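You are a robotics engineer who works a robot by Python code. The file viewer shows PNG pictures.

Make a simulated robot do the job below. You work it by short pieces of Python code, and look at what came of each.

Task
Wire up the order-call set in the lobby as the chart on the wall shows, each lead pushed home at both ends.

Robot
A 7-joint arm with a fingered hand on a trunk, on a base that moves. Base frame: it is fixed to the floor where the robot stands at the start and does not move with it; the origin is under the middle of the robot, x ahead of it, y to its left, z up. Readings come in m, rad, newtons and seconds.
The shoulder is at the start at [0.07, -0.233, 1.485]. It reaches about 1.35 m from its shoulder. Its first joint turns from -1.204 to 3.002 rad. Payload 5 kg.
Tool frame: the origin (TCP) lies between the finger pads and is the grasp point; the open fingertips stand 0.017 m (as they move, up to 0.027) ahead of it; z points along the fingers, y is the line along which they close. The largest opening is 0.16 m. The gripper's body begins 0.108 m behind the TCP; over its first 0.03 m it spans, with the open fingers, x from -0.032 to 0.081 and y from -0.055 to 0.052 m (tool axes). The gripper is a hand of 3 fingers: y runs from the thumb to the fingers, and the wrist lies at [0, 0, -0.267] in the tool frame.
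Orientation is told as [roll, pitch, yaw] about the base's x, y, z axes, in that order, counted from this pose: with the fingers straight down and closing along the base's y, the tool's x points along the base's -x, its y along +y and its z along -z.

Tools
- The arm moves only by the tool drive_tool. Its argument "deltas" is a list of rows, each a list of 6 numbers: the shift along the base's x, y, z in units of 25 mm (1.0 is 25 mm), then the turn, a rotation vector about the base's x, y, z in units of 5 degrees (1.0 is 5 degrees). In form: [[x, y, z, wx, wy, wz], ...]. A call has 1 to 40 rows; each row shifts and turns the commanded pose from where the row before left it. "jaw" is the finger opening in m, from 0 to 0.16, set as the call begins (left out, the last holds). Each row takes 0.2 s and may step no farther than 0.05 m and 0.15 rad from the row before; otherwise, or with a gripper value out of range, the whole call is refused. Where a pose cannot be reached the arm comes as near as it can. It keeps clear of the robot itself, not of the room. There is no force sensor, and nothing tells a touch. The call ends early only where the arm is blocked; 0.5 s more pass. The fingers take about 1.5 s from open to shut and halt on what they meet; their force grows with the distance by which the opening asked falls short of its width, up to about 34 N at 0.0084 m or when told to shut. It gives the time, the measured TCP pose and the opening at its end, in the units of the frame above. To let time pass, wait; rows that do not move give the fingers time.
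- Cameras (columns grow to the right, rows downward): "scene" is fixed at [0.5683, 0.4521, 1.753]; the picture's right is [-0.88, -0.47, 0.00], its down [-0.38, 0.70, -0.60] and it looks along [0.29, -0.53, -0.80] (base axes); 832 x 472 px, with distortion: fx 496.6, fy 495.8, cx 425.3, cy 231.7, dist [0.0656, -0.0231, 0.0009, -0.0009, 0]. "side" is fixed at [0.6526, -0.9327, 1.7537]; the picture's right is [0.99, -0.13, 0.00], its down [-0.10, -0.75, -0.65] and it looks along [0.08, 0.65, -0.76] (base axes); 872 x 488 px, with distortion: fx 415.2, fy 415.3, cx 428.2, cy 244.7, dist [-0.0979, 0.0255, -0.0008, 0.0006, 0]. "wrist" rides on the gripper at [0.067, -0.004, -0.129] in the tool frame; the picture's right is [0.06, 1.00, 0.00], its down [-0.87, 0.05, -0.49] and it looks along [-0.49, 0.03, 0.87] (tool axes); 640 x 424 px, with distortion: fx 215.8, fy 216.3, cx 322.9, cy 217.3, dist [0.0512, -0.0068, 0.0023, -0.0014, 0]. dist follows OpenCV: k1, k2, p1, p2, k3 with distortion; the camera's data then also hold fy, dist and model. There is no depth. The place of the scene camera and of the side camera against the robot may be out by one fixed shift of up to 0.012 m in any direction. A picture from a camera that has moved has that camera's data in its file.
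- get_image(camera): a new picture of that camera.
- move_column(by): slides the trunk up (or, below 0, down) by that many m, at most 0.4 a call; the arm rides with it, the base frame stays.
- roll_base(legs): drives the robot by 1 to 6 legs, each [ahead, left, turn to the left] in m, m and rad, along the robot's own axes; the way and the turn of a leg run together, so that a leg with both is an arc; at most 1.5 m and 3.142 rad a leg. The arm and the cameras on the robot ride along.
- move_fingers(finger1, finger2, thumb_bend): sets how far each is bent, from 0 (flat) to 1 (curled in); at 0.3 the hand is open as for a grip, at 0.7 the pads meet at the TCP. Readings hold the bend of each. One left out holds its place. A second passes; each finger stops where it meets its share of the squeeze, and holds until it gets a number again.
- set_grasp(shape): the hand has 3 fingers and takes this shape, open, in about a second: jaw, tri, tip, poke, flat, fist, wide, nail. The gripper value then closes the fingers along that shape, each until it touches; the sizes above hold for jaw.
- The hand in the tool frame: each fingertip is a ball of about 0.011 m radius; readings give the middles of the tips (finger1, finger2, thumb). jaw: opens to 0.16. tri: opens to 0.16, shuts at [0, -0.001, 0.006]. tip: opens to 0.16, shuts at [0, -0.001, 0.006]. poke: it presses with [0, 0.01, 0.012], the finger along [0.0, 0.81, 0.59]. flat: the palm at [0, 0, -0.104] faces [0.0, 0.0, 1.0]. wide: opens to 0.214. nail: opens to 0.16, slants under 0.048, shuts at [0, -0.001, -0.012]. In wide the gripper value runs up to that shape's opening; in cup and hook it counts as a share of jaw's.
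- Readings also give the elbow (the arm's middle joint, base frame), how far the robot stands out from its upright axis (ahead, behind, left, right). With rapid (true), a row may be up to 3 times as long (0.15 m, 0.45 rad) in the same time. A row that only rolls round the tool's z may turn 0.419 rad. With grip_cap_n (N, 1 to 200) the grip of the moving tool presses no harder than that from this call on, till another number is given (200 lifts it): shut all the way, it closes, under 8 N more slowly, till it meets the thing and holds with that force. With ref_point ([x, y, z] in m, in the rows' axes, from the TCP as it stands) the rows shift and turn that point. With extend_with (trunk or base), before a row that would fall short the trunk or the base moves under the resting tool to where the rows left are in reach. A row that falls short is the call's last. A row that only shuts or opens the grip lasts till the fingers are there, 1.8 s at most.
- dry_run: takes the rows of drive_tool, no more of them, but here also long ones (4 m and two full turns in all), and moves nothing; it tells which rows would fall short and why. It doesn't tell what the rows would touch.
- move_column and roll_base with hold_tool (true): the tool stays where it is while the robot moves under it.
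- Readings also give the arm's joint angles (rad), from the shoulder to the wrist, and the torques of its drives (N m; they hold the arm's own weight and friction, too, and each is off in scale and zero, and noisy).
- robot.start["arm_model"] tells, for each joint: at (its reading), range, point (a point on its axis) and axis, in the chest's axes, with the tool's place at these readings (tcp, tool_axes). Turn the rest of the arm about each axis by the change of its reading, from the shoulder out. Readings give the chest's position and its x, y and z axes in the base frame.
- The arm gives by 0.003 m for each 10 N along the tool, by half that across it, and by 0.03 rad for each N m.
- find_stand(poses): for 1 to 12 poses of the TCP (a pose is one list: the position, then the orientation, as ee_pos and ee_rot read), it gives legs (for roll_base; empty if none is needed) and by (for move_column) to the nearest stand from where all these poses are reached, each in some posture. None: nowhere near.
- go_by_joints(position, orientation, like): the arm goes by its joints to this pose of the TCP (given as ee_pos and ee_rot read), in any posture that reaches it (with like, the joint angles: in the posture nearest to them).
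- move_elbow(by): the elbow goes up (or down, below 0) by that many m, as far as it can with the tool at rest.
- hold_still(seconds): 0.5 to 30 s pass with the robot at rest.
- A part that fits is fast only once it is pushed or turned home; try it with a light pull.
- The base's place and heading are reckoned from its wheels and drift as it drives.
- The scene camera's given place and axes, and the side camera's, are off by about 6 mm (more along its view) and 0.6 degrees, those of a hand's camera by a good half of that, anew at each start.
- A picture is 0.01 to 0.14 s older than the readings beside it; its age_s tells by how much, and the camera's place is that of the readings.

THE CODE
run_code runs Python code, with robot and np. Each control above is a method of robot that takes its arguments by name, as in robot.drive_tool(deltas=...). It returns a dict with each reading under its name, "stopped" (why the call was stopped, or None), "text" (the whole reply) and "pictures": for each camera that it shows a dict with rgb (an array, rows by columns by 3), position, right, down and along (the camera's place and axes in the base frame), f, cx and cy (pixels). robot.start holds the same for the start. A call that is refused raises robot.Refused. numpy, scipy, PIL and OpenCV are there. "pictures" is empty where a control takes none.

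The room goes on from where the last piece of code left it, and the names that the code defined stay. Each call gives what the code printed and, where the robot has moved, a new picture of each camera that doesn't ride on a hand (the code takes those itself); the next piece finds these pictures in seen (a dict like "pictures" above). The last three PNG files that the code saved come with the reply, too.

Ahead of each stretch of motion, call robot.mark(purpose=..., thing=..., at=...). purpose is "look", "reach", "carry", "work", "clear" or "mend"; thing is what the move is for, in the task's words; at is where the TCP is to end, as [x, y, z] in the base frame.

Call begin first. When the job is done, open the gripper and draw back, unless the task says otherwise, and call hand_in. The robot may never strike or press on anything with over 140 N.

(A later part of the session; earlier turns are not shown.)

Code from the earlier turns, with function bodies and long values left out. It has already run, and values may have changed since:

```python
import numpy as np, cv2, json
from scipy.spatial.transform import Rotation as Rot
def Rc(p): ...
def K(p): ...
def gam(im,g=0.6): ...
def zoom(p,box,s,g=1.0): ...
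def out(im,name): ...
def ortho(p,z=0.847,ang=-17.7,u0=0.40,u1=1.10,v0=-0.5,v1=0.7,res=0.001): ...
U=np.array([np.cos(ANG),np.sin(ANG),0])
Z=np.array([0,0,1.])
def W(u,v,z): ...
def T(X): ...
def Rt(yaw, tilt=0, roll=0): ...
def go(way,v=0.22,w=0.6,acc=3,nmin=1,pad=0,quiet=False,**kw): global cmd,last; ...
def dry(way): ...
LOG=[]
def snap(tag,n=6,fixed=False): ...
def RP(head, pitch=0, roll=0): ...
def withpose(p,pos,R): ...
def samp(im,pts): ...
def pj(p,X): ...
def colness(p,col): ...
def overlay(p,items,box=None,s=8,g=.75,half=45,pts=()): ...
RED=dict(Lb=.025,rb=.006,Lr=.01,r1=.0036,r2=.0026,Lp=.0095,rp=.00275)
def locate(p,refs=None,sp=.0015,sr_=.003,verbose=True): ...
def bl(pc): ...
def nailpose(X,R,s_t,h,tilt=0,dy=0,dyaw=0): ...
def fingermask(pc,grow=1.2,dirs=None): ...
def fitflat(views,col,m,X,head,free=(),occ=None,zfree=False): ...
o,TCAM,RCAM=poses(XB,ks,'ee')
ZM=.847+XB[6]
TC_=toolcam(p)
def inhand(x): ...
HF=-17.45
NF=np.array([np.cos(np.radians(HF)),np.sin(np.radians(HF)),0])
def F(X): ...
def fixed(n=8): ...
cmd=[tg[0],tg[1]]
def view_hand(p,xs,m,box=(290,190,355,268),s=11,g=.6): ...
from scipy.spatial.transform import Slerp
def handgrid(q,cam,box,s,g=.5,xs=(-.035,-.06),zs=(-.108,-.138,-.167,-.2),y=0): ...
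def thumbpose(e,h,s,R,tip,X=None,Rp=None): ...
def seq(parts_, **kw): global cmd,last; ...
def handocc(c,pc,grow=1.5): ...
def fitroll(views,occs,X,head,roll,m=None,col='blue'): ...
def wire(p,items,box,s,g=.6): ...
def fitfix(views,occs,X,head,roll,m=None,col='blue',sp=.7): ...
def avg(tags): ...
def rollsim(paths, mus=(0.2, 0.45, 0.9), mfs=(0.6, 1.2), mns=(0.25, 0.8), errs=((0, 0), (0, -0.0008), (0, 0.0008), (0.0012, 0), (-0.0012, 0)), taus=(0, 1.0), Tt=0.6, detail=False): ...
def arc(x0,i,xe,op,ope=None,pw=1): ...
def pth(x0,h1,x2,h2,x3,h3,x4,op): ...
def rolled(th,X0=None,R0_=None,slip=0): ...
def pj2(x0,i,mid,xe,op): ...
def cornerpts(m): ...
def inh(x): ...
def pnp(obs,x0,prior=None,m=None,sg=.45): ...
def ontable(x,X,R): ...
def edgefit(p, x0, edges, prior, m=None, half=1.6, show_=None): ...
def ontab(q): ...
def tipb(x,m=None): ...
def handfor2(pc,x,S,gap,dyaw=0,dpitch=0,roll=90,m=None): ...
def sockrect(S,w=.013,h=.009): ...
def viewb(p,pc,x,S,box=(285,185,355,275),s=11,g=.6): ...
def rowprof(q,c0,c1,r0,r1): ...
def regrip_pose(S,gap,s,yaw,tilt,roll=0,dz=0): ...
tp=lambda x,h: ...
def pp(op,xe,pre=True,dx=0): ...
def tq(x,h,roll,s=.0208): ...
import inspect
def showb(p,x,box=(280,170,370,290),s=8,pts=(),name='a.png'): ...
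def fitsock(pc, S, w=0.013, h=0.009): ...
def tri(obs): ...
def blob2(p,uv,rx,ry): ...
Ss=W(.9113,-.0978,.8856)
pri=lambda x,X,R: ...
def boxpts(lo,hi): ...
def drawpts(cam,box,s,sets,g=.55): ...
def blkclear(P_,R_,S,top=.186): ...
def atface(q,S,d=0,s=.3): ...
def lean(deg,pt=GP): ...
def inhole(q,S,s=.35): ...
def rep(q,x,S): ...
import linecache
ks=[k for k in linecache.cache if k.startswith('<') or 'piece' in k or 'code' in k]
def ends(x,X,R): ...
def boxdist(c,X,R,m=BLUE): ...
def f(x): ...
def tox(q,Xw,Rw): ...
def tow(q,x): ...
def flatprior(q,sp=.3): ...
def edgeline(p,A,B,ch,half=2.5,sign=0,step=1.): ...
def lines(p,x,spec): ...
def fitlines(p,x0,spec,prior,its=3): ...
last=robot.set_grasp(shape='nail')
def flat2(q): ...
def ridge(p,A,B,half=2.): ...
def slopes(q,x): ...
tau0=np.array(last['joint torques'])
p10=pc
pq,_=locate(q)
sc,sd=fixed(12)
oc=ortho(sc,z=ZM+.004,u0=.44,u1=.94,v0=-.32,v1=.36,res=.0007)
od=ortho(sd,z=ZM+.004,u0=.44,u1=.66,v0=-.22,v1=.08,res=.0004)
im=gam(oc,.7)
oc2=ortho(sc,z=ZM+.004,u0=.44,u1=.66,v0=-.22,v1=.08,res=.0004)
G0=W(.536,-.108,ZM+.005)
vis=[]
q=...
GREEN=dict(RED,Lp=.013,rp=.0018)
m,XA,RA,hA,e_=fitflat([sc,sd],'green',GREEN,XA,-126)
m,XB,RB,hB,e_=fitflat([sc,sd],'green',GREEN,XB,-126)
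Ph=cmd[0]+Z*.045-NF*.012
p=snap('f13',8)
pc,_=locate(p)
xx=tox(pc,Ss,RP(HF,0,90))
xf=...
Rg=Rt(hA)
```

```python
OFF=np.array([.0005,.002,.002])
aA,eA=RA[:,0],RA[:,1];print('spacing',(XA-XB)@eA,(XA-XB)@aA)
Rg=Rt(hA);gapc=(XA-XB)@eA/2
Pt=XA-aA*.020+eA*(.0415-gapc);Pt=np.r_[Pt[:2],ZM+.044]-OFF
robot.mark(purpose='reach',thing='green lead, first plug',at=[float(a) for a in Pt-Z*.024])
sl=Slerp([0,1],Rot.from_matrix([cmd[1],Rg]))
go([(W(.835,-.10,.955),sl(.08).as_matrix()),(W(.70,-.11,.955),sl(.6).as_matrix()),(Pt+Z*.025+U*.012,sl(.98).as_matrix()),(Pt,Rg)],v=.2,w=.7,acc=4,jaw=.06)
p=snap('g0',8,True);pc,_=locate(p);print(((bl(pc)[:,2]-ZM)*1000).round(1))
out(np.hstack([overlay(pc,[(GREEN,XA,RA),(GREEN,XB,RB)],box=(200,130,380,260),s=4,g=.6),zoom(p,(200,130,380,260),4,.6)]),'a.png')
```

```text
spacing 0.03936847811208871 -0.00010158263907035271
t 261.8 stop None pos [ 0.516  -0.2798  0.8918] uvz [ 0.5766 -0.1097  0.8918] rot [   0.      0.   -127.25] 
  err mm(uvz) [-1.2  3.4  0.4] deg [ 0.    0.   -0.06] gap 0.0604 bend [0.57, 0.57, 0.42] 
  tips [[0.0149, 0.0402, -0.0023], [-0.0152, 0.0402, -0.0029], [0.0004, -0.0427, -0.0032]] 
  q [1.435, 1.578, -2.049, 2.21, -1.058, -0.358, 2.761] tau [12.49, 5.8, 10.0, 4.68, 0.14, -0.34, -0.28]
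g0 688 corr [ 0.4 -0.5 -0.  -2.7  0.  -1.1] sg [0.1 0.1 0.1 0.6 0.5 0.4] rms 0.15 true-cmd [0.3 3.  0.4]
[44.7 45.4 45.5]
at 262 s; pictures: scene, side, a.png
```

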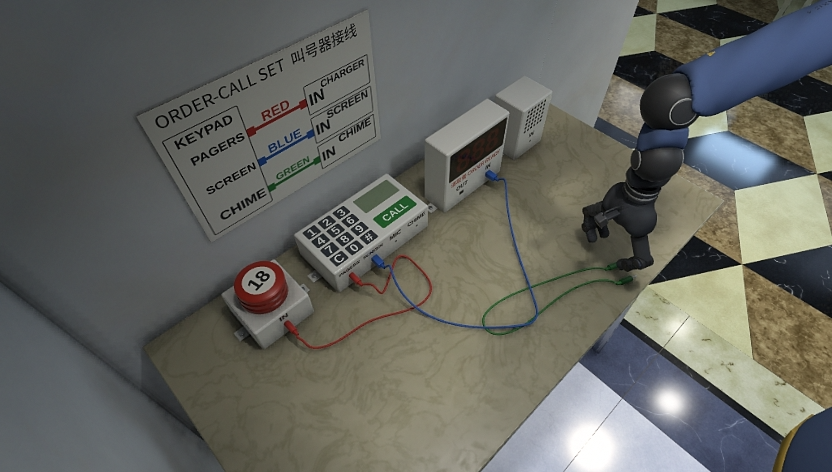

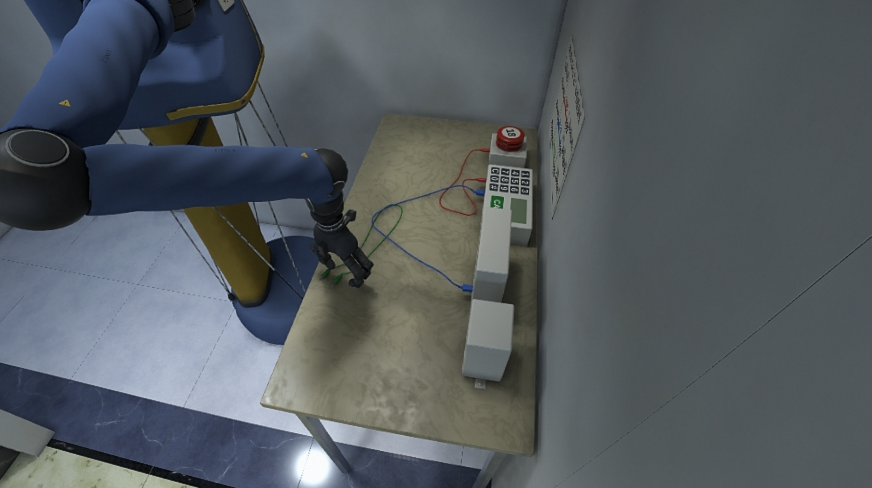

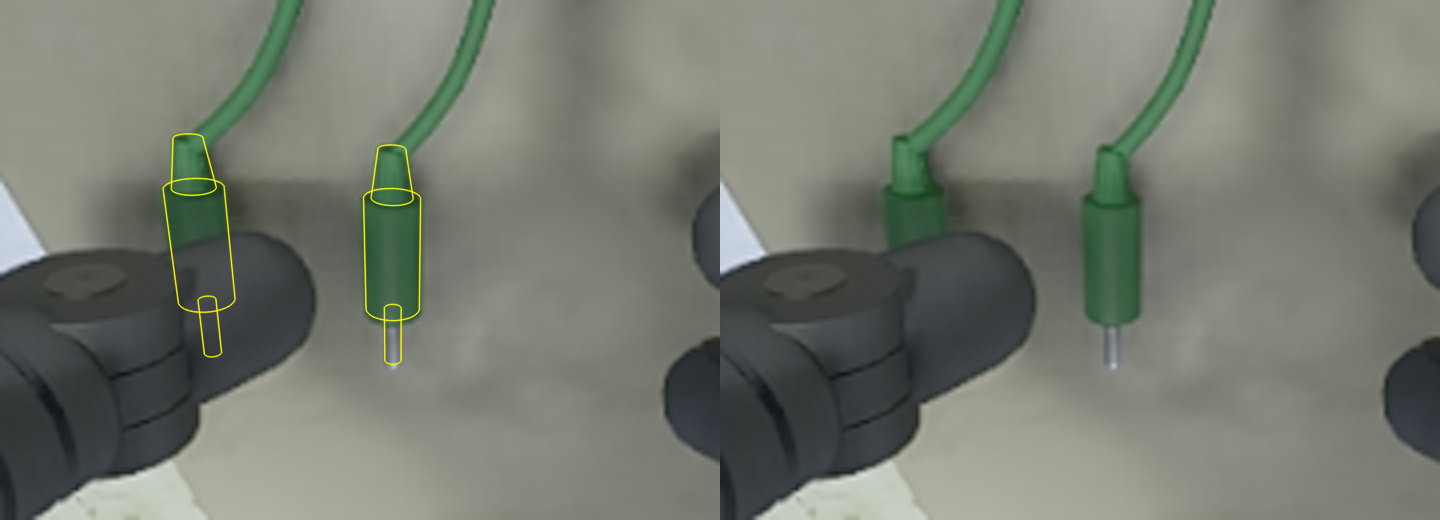

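```python
occ=fingermask(pc,grow=3)
m,XA,RA,hA,e_=fitflat([pc],'green',GREEN,XA,hA,free=('Lb','rb'),occ=[occ]);print(T(XA),hA,e_,m)
m2,XA,RA,hA,e_=fitflat([pc],'green',GREEN,XA,hA,occ=[occ]);print(T(XA),hA,e_)
box=(275,158,322,230)
out(np.hstack([overlay(pc,[(GREEN,XA,RA)],box=box,s=13,g=.6,pts=[XA+RA[:,0]*s for s in(.013,.014,.015,.016)]),zoom(p,box,13,.6)]),'a.png')
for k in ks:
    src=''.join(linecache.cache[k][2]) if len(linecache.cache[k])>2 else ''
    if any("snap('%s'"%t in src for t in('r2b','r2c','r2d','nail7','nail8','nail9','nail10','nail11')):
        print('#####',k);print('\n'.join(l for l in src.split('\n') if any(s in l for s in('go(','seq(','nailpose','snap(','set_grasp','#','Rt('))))
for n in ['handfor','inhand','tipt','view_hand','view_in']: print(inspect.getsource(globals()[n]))
```

```text
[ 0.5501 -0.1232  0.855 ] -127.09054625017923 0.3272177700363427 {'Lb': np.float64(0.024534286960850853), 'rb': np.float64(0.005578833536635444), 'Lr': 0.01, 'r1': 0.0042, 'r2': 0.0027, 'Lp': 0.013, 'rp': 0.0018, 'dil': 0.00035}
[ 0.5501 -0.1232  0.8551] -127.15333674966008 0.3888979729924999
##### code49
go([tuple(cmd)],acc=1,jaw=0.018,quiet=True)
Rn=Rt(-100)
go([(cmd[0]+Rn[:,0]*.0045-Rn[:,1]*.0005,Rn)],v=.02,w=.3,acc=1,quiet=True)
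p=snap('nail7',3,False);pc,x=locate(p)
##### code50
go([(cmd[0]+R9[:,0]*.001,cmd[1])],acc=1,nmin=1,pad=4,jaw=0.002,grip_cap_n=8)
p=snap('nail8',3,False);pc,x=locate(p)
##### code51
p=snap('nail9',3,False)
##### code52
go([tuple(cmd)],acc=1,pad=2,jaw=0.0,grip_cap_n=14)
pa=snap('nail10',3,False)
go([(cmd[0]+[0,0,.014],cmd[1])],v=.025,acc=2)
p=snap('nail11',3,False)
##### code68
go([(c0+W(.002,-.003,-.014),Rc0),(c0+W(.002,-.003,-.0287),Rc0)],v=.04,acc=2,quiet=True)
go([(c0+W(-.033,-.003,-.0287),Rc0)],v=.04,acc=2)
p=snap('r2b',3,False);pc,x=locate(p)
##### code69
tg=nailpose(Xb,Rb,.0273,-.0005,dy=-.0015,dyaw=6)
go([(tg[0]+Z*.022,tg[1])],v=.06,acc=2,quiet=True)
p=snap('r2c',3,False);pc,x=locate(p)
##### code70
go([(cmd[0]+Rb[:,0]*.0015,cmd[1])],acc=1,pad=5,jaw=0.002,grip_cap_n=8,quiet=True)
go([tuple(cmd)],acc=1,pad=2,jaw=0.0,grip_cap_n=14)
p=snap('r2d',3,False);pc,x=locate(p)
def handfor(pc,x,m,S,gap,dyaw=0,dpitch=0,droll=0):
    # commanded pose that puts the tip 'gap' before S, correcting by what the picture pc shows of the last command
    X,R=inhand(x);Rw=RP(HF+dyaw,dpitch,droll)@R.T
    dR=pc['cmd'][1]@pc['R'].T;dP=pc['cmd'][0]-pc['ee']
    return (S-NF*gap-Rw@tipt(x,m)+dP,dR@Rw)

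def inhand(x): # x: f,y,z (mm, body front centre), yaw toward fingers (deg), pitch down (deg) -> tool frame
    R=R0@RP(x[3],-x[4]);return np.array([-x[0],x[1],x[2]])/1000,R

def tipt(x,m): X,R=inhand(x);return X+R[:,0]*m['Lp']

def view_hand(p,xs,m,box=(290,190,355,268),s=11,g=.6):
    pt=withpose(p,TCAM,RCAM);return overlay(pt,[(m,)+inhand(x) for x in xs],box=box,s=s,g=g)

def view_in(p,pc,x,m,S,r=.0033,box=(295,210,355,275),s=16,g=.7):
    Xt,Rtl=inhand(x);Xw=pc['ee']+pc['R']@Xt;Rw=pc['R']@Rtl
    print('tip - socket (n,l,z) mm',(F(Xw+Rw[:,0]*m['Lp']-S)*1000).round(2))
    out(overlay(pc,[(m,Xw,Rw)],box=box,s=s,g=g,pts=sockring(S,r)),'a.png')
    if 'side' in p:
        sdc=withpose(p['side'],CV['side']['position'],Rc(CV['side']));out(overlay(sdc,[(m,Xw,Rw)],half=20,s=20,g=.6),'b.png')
at 262 s; pictures: a.png
```

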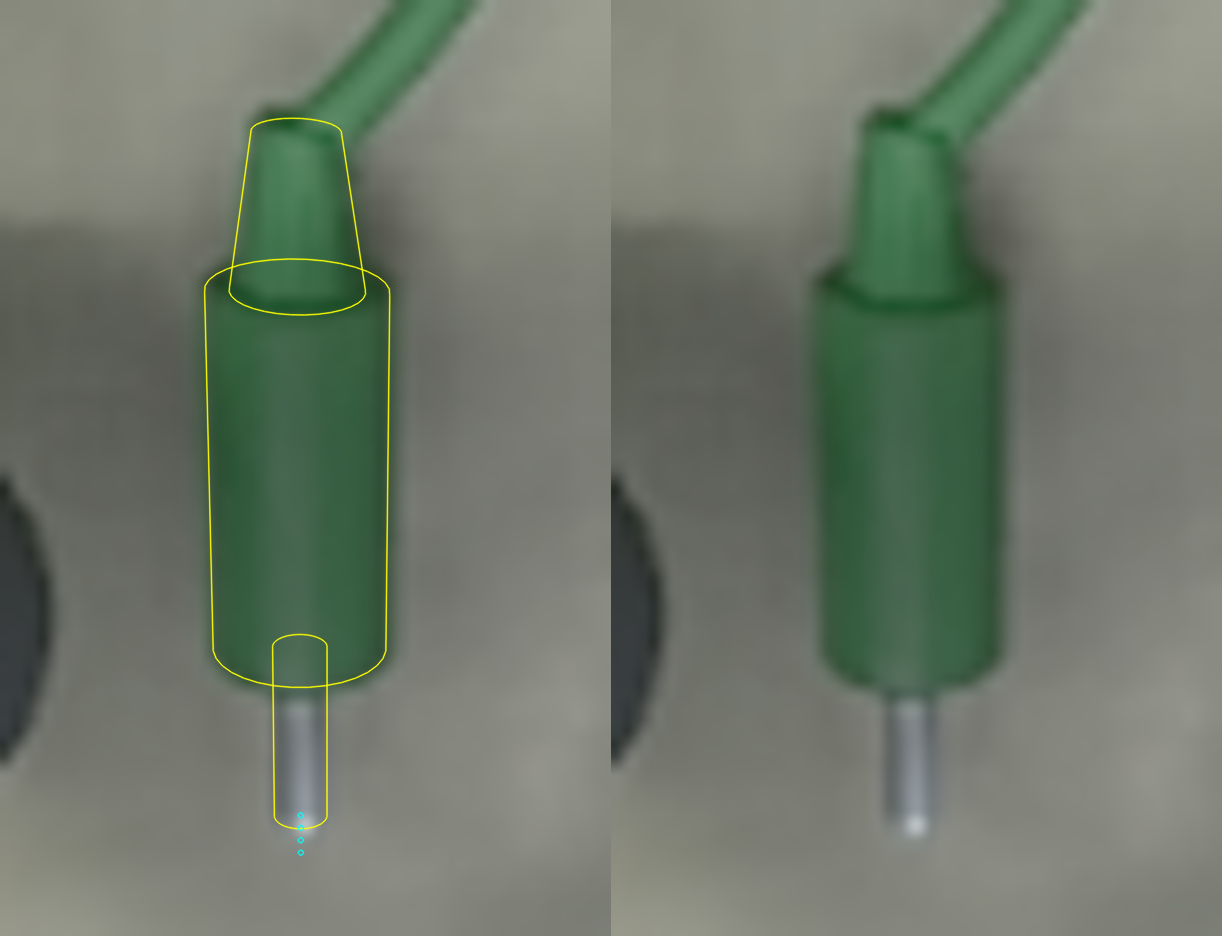

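```python
GREEN.update(Lp=.014,rp=.00175)
OFF=pc['ee']-cmd[0]+Z*.0007;aA,eA=RA[:,0],RA[:,1];Rg=Rt(hA)
def thumbat(e,h,s=.020):
    c=XA-aA*s+eA*e;return (np.r_[c[:2],ZM+h]-Rg@np.array([0,-.0526,.0045])-OFF,Rg)
robot.mark(purpose='work',thing='green lead, first plug: slide it away from the second',at=[float(a) for a in thumbat(.007,.0152)[0]])
seq([([thumbat(-.0195,.034),thumbat(-.019,.0152)],.04,2,0),([thumbat(.007,.0152)],.035,2,0),([thumbat(-.008,.019)],.04,2,0)],jaw=.08)
p=snap('g1',8,True);pc,_=locate(p);print(((bl(pc)[:,2]-ZM)*1000).round(1))
out(np.hstack([overlay(pc,[(GREEN,XA+eA*.022,RA),(GREEN,XB,RB)],box=(190,130,370,280),s=4,g=.6),zoom(p,(190,130,370,280),4,.6)]),'a.png')
```

```text
t 264.6 stop None pos [ 0.534  -0.2959  0.8727] uvz [ 0.5987 -0.1195  0.8727] rot [   0.      0.   -127.25] 
  err mm(uvz) [-0.8  2.6  0.9] deg [ 0.   0.  -0.1] gap 0.0799 bend [0.5, 0.5, 0.5] 
  tips [[0.015, 0.0501, 0.0056], [-0.0145, 0.0515, 0.0049], [0.0001, -0.0518, 0.0043]] 
  q [1.398, 1.546, -2.039, 2.142, -1.012, -0.34, 2.717] tau [14.24, 6.2, 10.24, 3.82, 0.01, -0.16, -0.25]
g1 633 corr [ 0.7  0.8 -0.5 -1.9 -1.6  0.6] sg [0.1 0.1 0.1 0.6 0.5 0.5] rms 0.15 true-cmd [0.7 3.6 0.3]
[17.3 18.  18.3]
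at 265 s; pictures: scene, side, a.png
```

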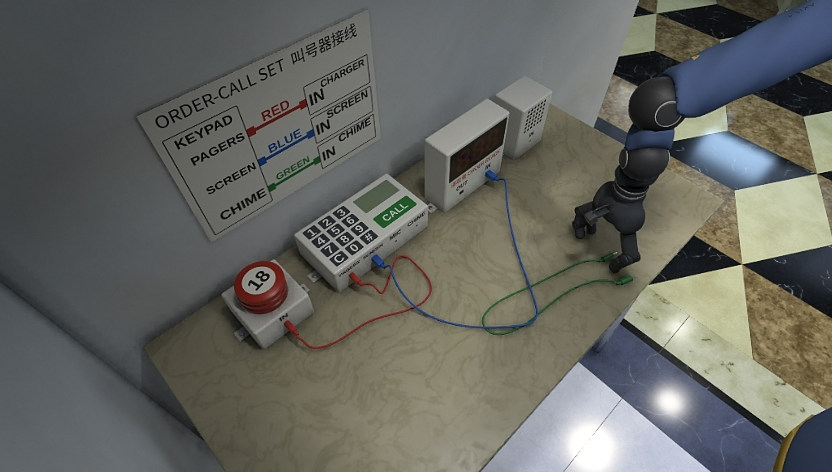

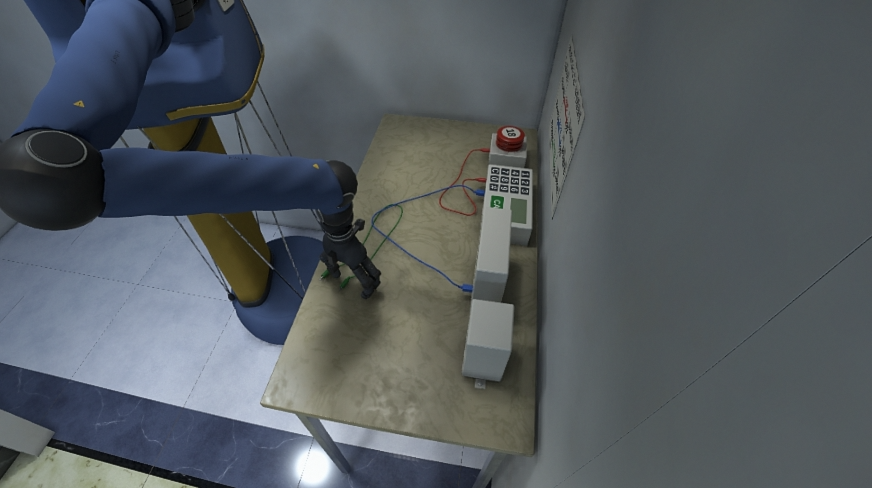

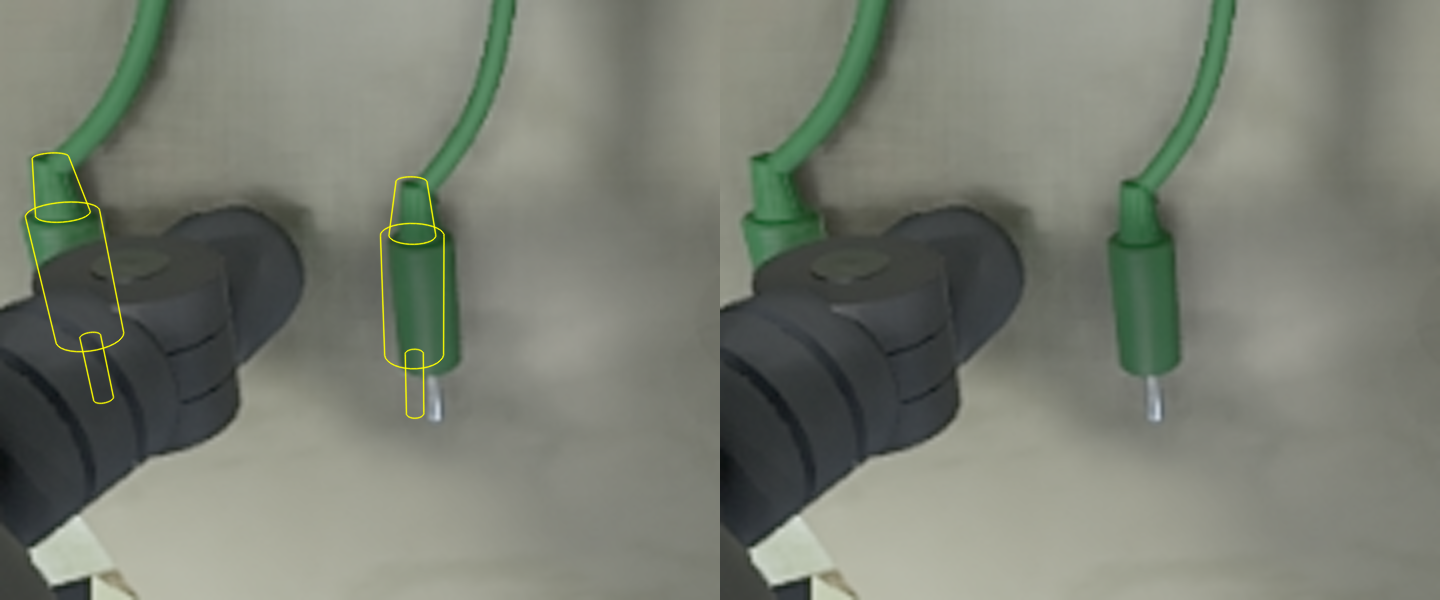

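```python
m,XA,RA,hA,e_=fitflat([pc],'green',GREEN,XA+eA*.024,hA+3);print(T(XA),hA,e_,(XA-RA[:,0]*.027-XB)@RB[:,1])
OFF=pc['ee']-cmd[0]+Z*.0005
tg=nailpose(XA,RA,.0272,-.0003)
robot.mark(purpose='reach',thing='green lead, first plug',at=[float(a) for a in tg[0]])
seq([([(np.r_[tg[0][:2],cmd[0][2]+.002],tg[1])],.04,1,2),([tg],.04,2,0)],jaw=.022)
p=snap('g2',8,True);pc,_=locate(p);print(((bl(pc)[:,2]-ZM)*1000).round(1))
m,XA2,RA2,hA2,e_=fitflat([pc],'green',GREEN,XA,hA,occ=[fingermask(pc,grow=2)]);print(T(XA2),hA2,e_,tox(pc,XA2,RA2).round(1))
out(np.hstack([overlay(pc,[(GREEN,XA2,RA2)],box=(270,170,380,290),s=6,g=.6),zoom(p,(270,170,380,290),6,.6)]),'a.png')
```

```text
[ 0.5734 -0.1325  0.8551] -123.380375205631 0.3582720240887226 0.062327736337072955
t 267.0 stop None pos [ 0.5206 -0.2786  0.8491] uvz [ 0.5807 -0.1071  0.8491] rot [   0.06    0.11 -123.53] 
  err mm(uvz) [-0.5  2.8  0.8] deg [ 0.06 -0.11 -0.15] gap 0.0208 bend [0.7, 0.7, 0.55] 
  tips [[0.0147, 0.0214, -0.0116], [-0.0154, 0.0223, -0.0122], [0.0004, -0.0237, -0.0139]] 
  q [1.342, 1.522, -2.056, 2.15, -0.951, -0.382, 2.663] tau [13.43, 8.83, 8.76, 5.33, -0.03, -0.25, -0.28]
g2 421 corr [-0.2  0.6 -0.1 -2.1  2.3  2.1] sg [0.1 0.1 0.1 0.7 0.6 0.6] rms 0.18 true-cmd [0.1 3.4 0.7]
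[11.1 11.8 13.4]
[ 0.5733 -0.1325  0.8551] -123.8585987924258 0.533439854026389 [26.8  0.4 -6.1 -0.5  0.1 -0. ]
at 267 s; pictures: scene, side, a.png
```

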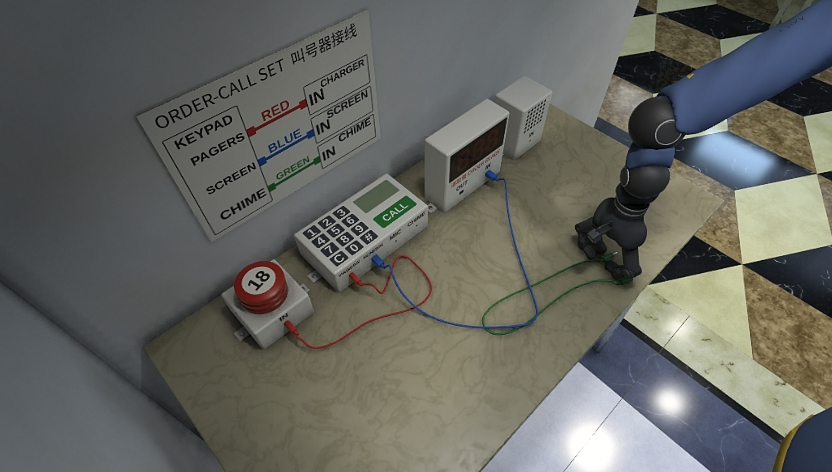

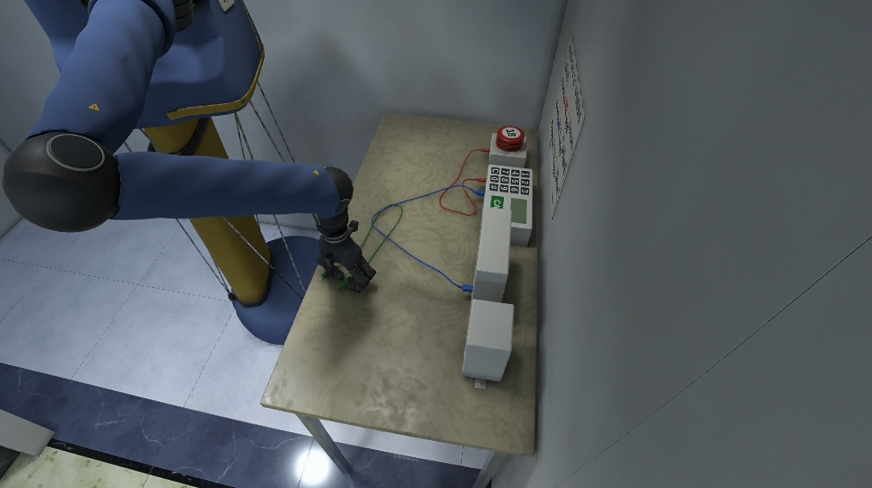

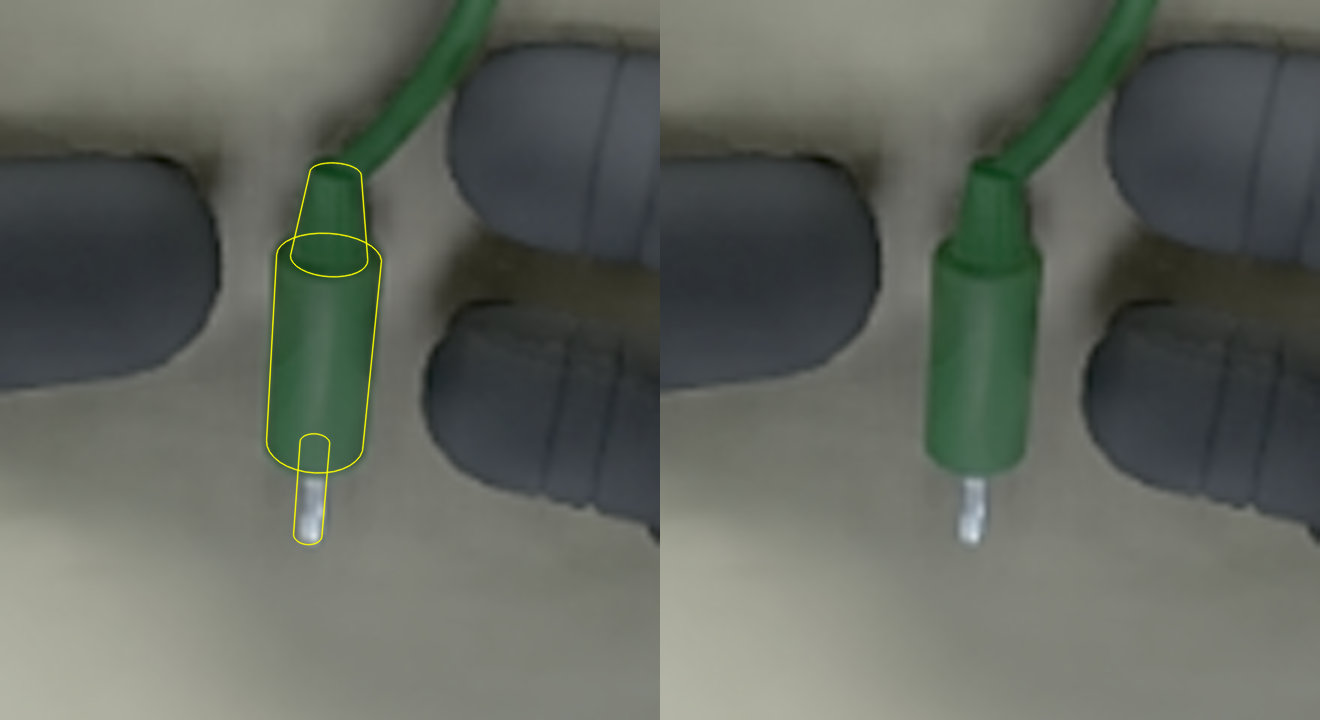

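```python
go([(cmd[0]+cmd[1][:,0]*.0004,cmd[1])],acc=1,pad=3,jaw=0.002,grip_cap_n=8,quiet=True)
q=snap('g3',4)
go([tuple(cmd)],acc=1,pad=2,jaw=0.0,grip_cap_n=14)
p=snap('g4',8);pc,_=locate(p);print(((bl(pc)[:,2]-ZM)*1000).round(1))
out(np.hstack([zoom(q,(270,170,380,290),6,.6),zoom(p,(270,170,380,290),6,.6)]),'a.png')
```

```text
t 269.7 stop None pos [ 0.5204 -0.2774  0.8491] uvz [ 0.5801 -0.106   0.8491] rot [   0.06    0.17 -123.53] 
  err mm(uvz) [-1.2  3.5  0.8] deg [ 0.11 -0.14 -0.15] gap 0.0038 bend [0.75, 0.73, 0.59] 
  tips [[0.015, 0.0068, -0.0106], [-0.0147, 0.014, -0.0123], [0.0, -0.0173, -0.0133]] 
  q [1.342, 1.52, -2.054, 2.152, -0.951, -0.382, 2.665] tau [13.99, 8.84, 8.79, 4.9, -0.02, -0.12, -0.28]
g4 468 corr [ 0.1  0.   0.2 -2.8  2.5  1.3] sg [0.1 0.1 0.1 0.6 0.6 0.5] rms 0.19 true-cmd [-0.   3.7  1. ]
[10.5 12.2 13.2]
at 270 s; pictures: scene, side, a.png
```

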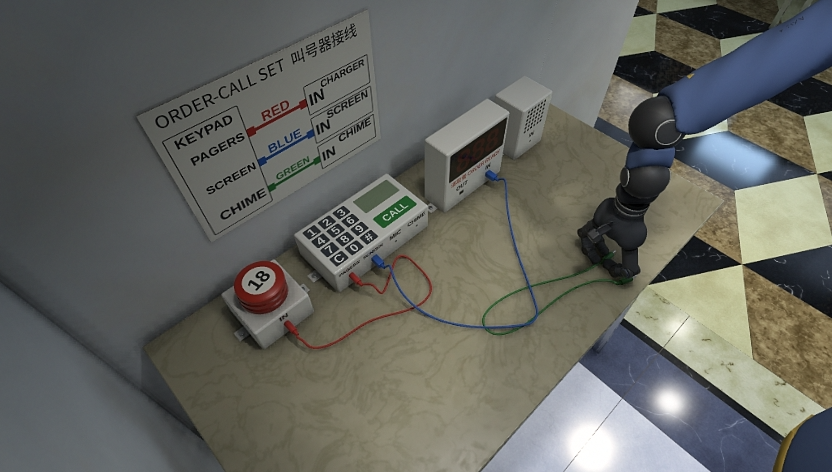

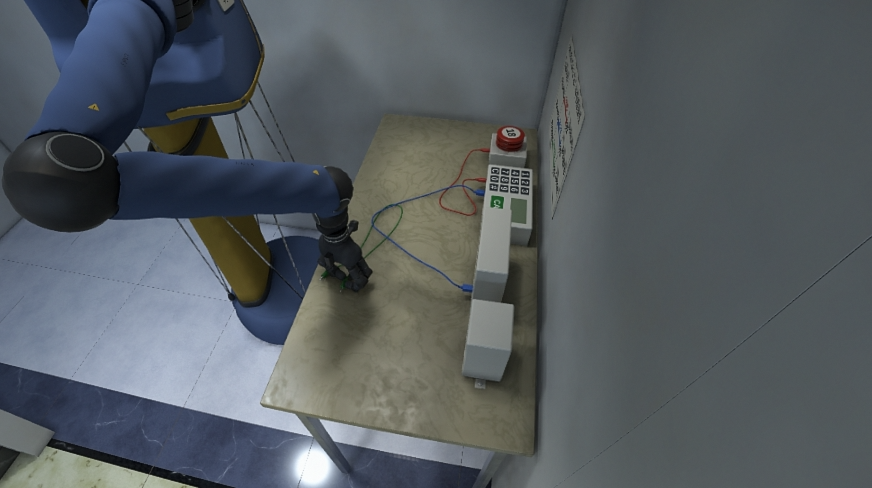

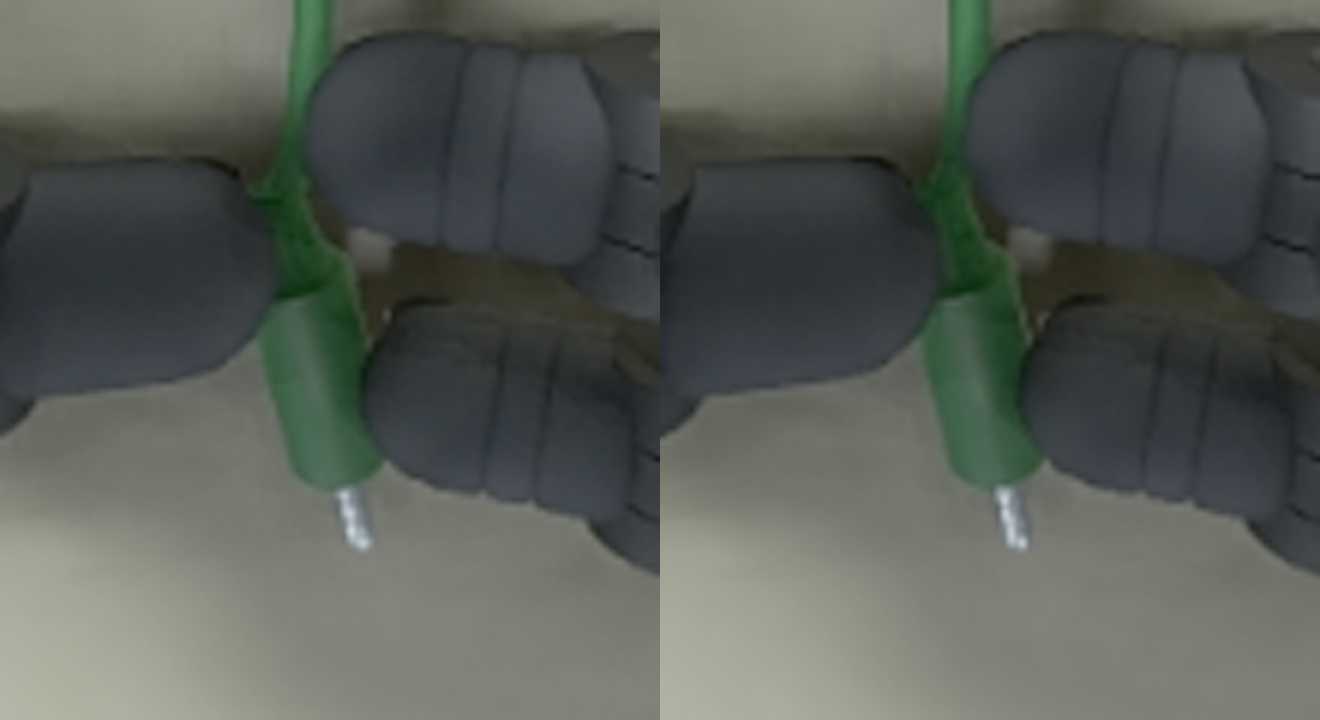

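```python
pg4=pc
m,Xw,Rw,h_,e_=fitflat([pc],'green',GREEN,XA2+RA2[:,0]*.002+RA2[:,1]*.003,hA2+17,occ=[fingermask(pc,grow=1.5)]);xg=tox(pc,Xw,Rw)[:5];print(xg.round(1),e_)
robot.mark(purpose='carry',thing='green lead, first plug, to keypad CHIME',at=[float(a) for a in W(.868,.136,.879)])
go([(cmd[0]+Z*.018,cmd[1])],v=.025,acc=2)
p=snap('g5',8);pc,_=locate(p)
box=(285,185,355,275);out(np.hstack([view_hand(pg4,[xg],GREEN,box,9),view_hand(p,[xg],GREEN,box,9)]),'a.png')
```

```text
[28.2  3.6 -5.8 15.1  0. ] 0.6647998446270503
t 271.2 stop None pos [ 0.5212 -0.2784  0.8677] uvz [ 0.5812 -0.1068  0.8677] rot [   0.06    0.17 -123.53] 
  err mm(uvz) [-0.1  2.8  1.4] deg [ 0.11 -0.14 -0.15] gap 0.0021 bend [0.75, 0.73, 0.59] 
  tips [[0.0155, 0.0065, -0.0108], [-0.0149, 0.0136, -0.0108], [0.0004, -0.0154, -0.0138]] 
  q [1.358, 1.541, -2.028, 2.175, -0.997, -0.372, 2.679] tau [13.77, 7.41, 9.66, 4.66, -0.06, -0.14, -0.27]
g5 567 corr [-0.1  0.5 -0.8 -2.4  2.7  0.6] sg [0.1 0.1 0.1 0.6 0.5 0.4] rms 0.15 true-cmd [0.6 3.1 0.6]
at 271 s; pictures: scene, side, a.png
```

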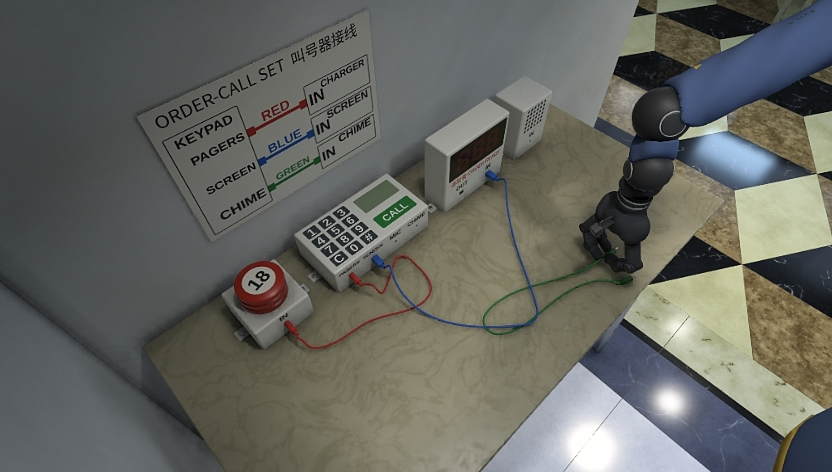

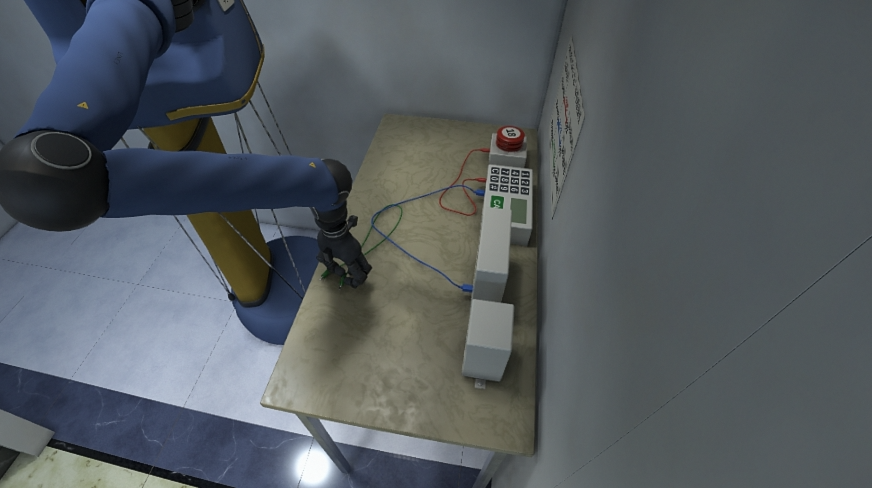

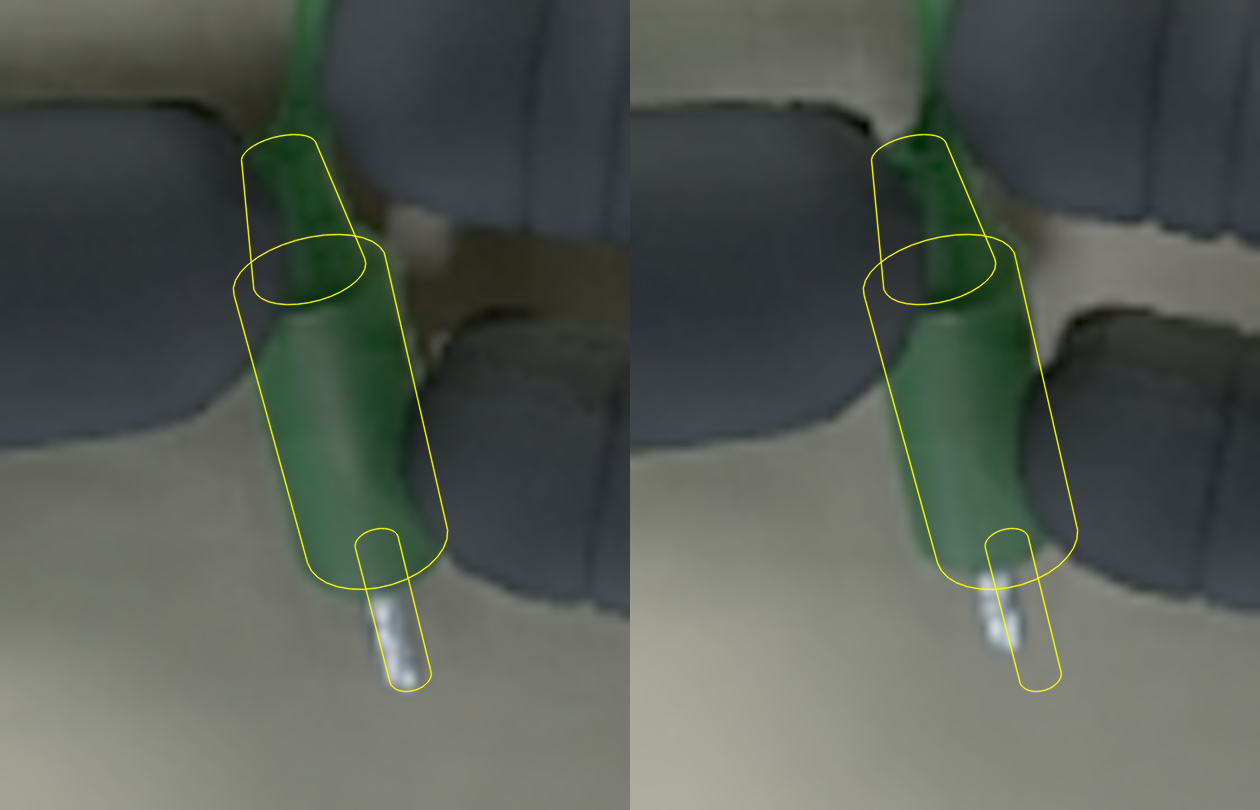

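```python
last=robot.hold_still(seconds=2.);print(last['fingertips'],last['finger_gap'])
p5=p;p=snap('g6',10,True);pc,_=locate(p)
box=(285,185,355,275);out(np.hstack([zoom(p5,box,9,.6),zoom(p,box,9,.6)]),'a.png')
sc,sd=fixed(12)
out(np.hstack([zoom(sd,(322,262,362,302),16,.55),zoom(sc,(590,230,630,270),16,.55)]),'b.png')
```

```text
[[0.0155, 0.0065, -0.0108], [-0.0149, 0.0136, -0.0108], [0.0004, -0.0154, -0.0138]] 0.002
g6 569 corr [-0.1  0.5 -0.8 -2.8  2.9  0.7] sg [0.1 0.1 0.1 0.6 0.5 0.4] rms 0.15 true-cmd [0.6 3.1 0.5]
at 273 s; pictures: scene, side, a.png, b.png
```

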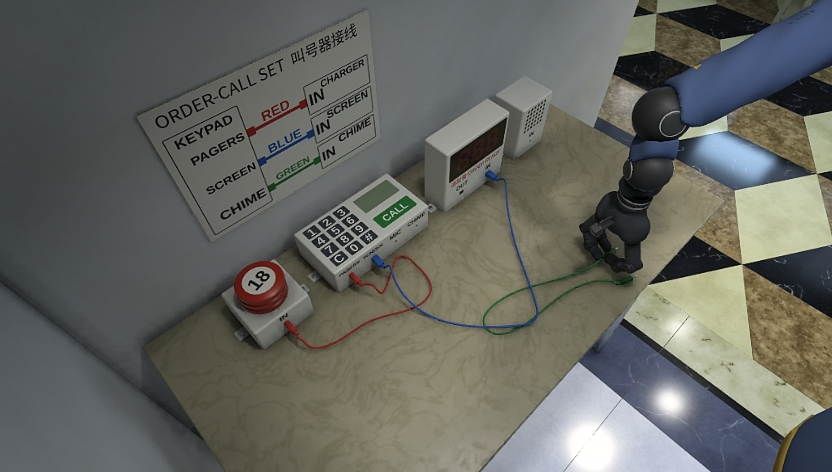

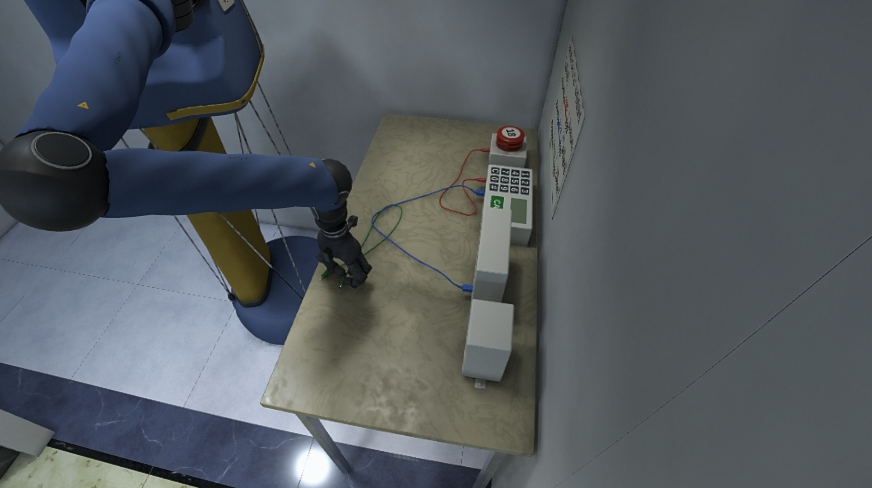

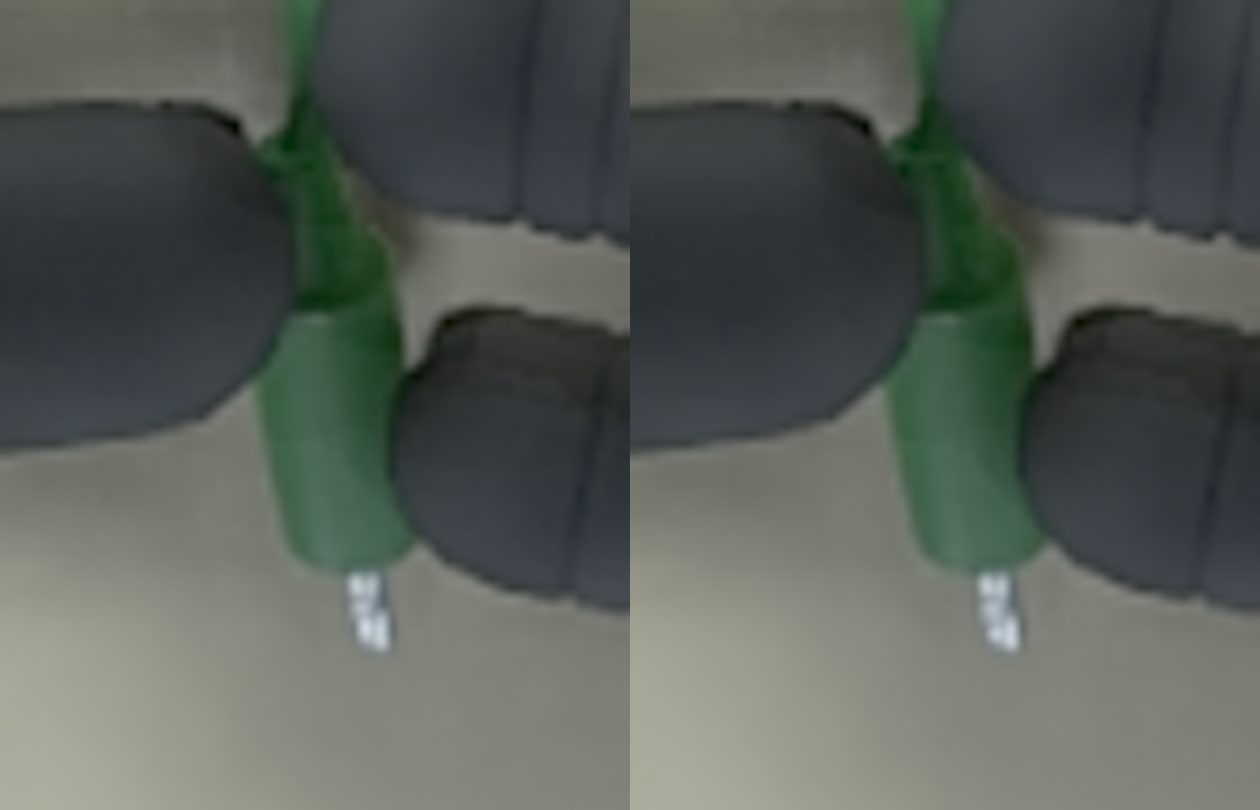

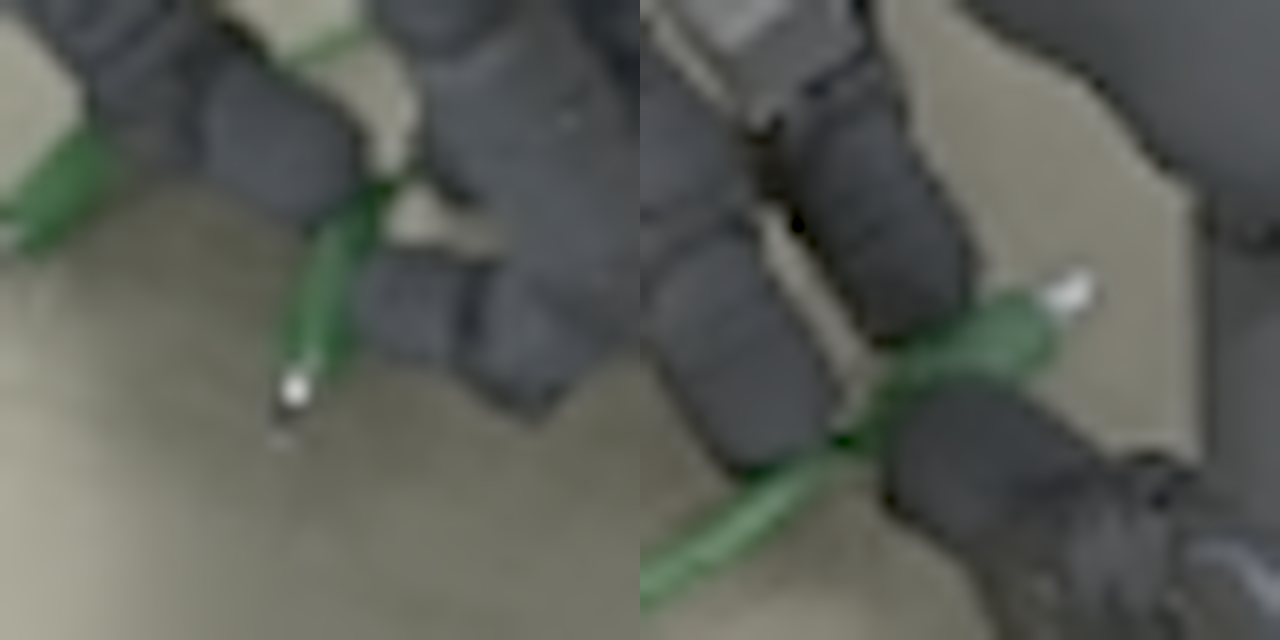

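```python
byt={q['tag']:q for q in LOG}
def gfeat(x,m=GREEN):
    # rear rim, front rim (both on the side that faces the camera) and pin tip, in the picture
    X,R=inhand(x);a=R[:,0];c=TCAM-(X-a*.012);n=c-a*(a@c);n/=np.linalg.norm(n)
    return np.array([pj(TC_,P) for P in (X-a*m['Lb']+n*m['rb'],X+n*m['rb'],X+a*m['Lp'])])
def gmeas(q,x,verbose=True):
    Fp=gfeat(x);d=Fp[2]-Fp[0];d/=np.linalg.norm(d);n=np.array([-d[1],d[0]]);ds=np.arange(-4,4.01,.1);o=[]
    def prof(P,w): return np.mean([samp(q['f32'],P+ds[:,None]*d+k*n) for k in np.arange(-w,w+.01,.5)],0)
    def cen(g): w_=np.clip(g-.5*g.max(),0,None);return w_@ds[8:-8]/w_.sum()
    pr=prof(Fp[0]+n*-1.,1.5)@np.array([1,.5,1.]);o.append(cen(pr[16:]-pr[:-16]))
    pr=np.mean([prof(Fp[1]+n*k-d*.45,.5) for k in(-3.2,3.2)],0);pr=(pr[:,1]-(pr[:,0]+pr[:,2])/2);o.append(cen(pr[:-16]-pr[16:]))
    pr=prof(Fp[2],1.5);pr=pr[:,2];o.append(cen(pr[:-16]-pr[16:]))
    # the pin's middle, across
    e=[];es=np.arange(-4,4.01,.1)
    for t in np.linspace(.25,.8,6):
        P=Fp[1]+(Fp[2]-Fp[1])*t;pr=samp(q['f32'],P+es[:,None]*n);b=(pr[:,2]-pr[:,0]*.5-pr[:,1]*.5)/(pr.mean(1)+10);b=np.clip(b-np.percentile(b,20),0,None);b[b<.3*b.max()]=0;e.append(b@es/b.sum())
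    if verbose: print('  along',np.round(o,2),'pin across',np.round(e,2))
    return np.array(o),np.mean(e)
x2=np.array([26.8,.4,-6.1,-.5,.1]);print('g2');c2=gmeas(byt['g2'],x2)
print('g4');gmeas(byt['g4'],np.array([28.6,3.0,-6.,14,0]))
xg=np.array([28.4,1.5,-2.8,10.5,7.]);print('g6');gmeas(p,xg)
box=(295,195,350,270);out(np.hstack([view_hand(byt['g2'],[x2],GREEN,box,9),view_hand(byt['g4'],[np.array([28.6,3.0,-6.,14,0])],GREEN,box,9),view_hand(p,[xg],GREEN,box,9)]),'a.png')
Xw,Rw=pc['ee']+pc['R']@inhand(xg)[0],pc['R']@inhand(xg)[1]
out(np.hstack([overlay(sd,[(GREEN,Xw,Rw)],half=14,s=24,g=.55),overlay(sc,[(GREEN,Xw,Rw)],half=14,s=24,g=.55)]),'b.png')
```

```text
g2
  along [-0.57  0.81  0.93] pin across [-0.49 -0.57 -0.72 -0.72 -0.73 -0.74]
g4
  along [-0.86  0.42  0.44] pin across [-0.27 -0.18 -0.29 -0.34 -0.4  -0.48]
g6
  along [-0.79  0.41  0.57] pin across [-0.6  -0.56 -0.54 -0.53 -0.44 -0.46]
at 273 s; pictures: a.png, b.png
```

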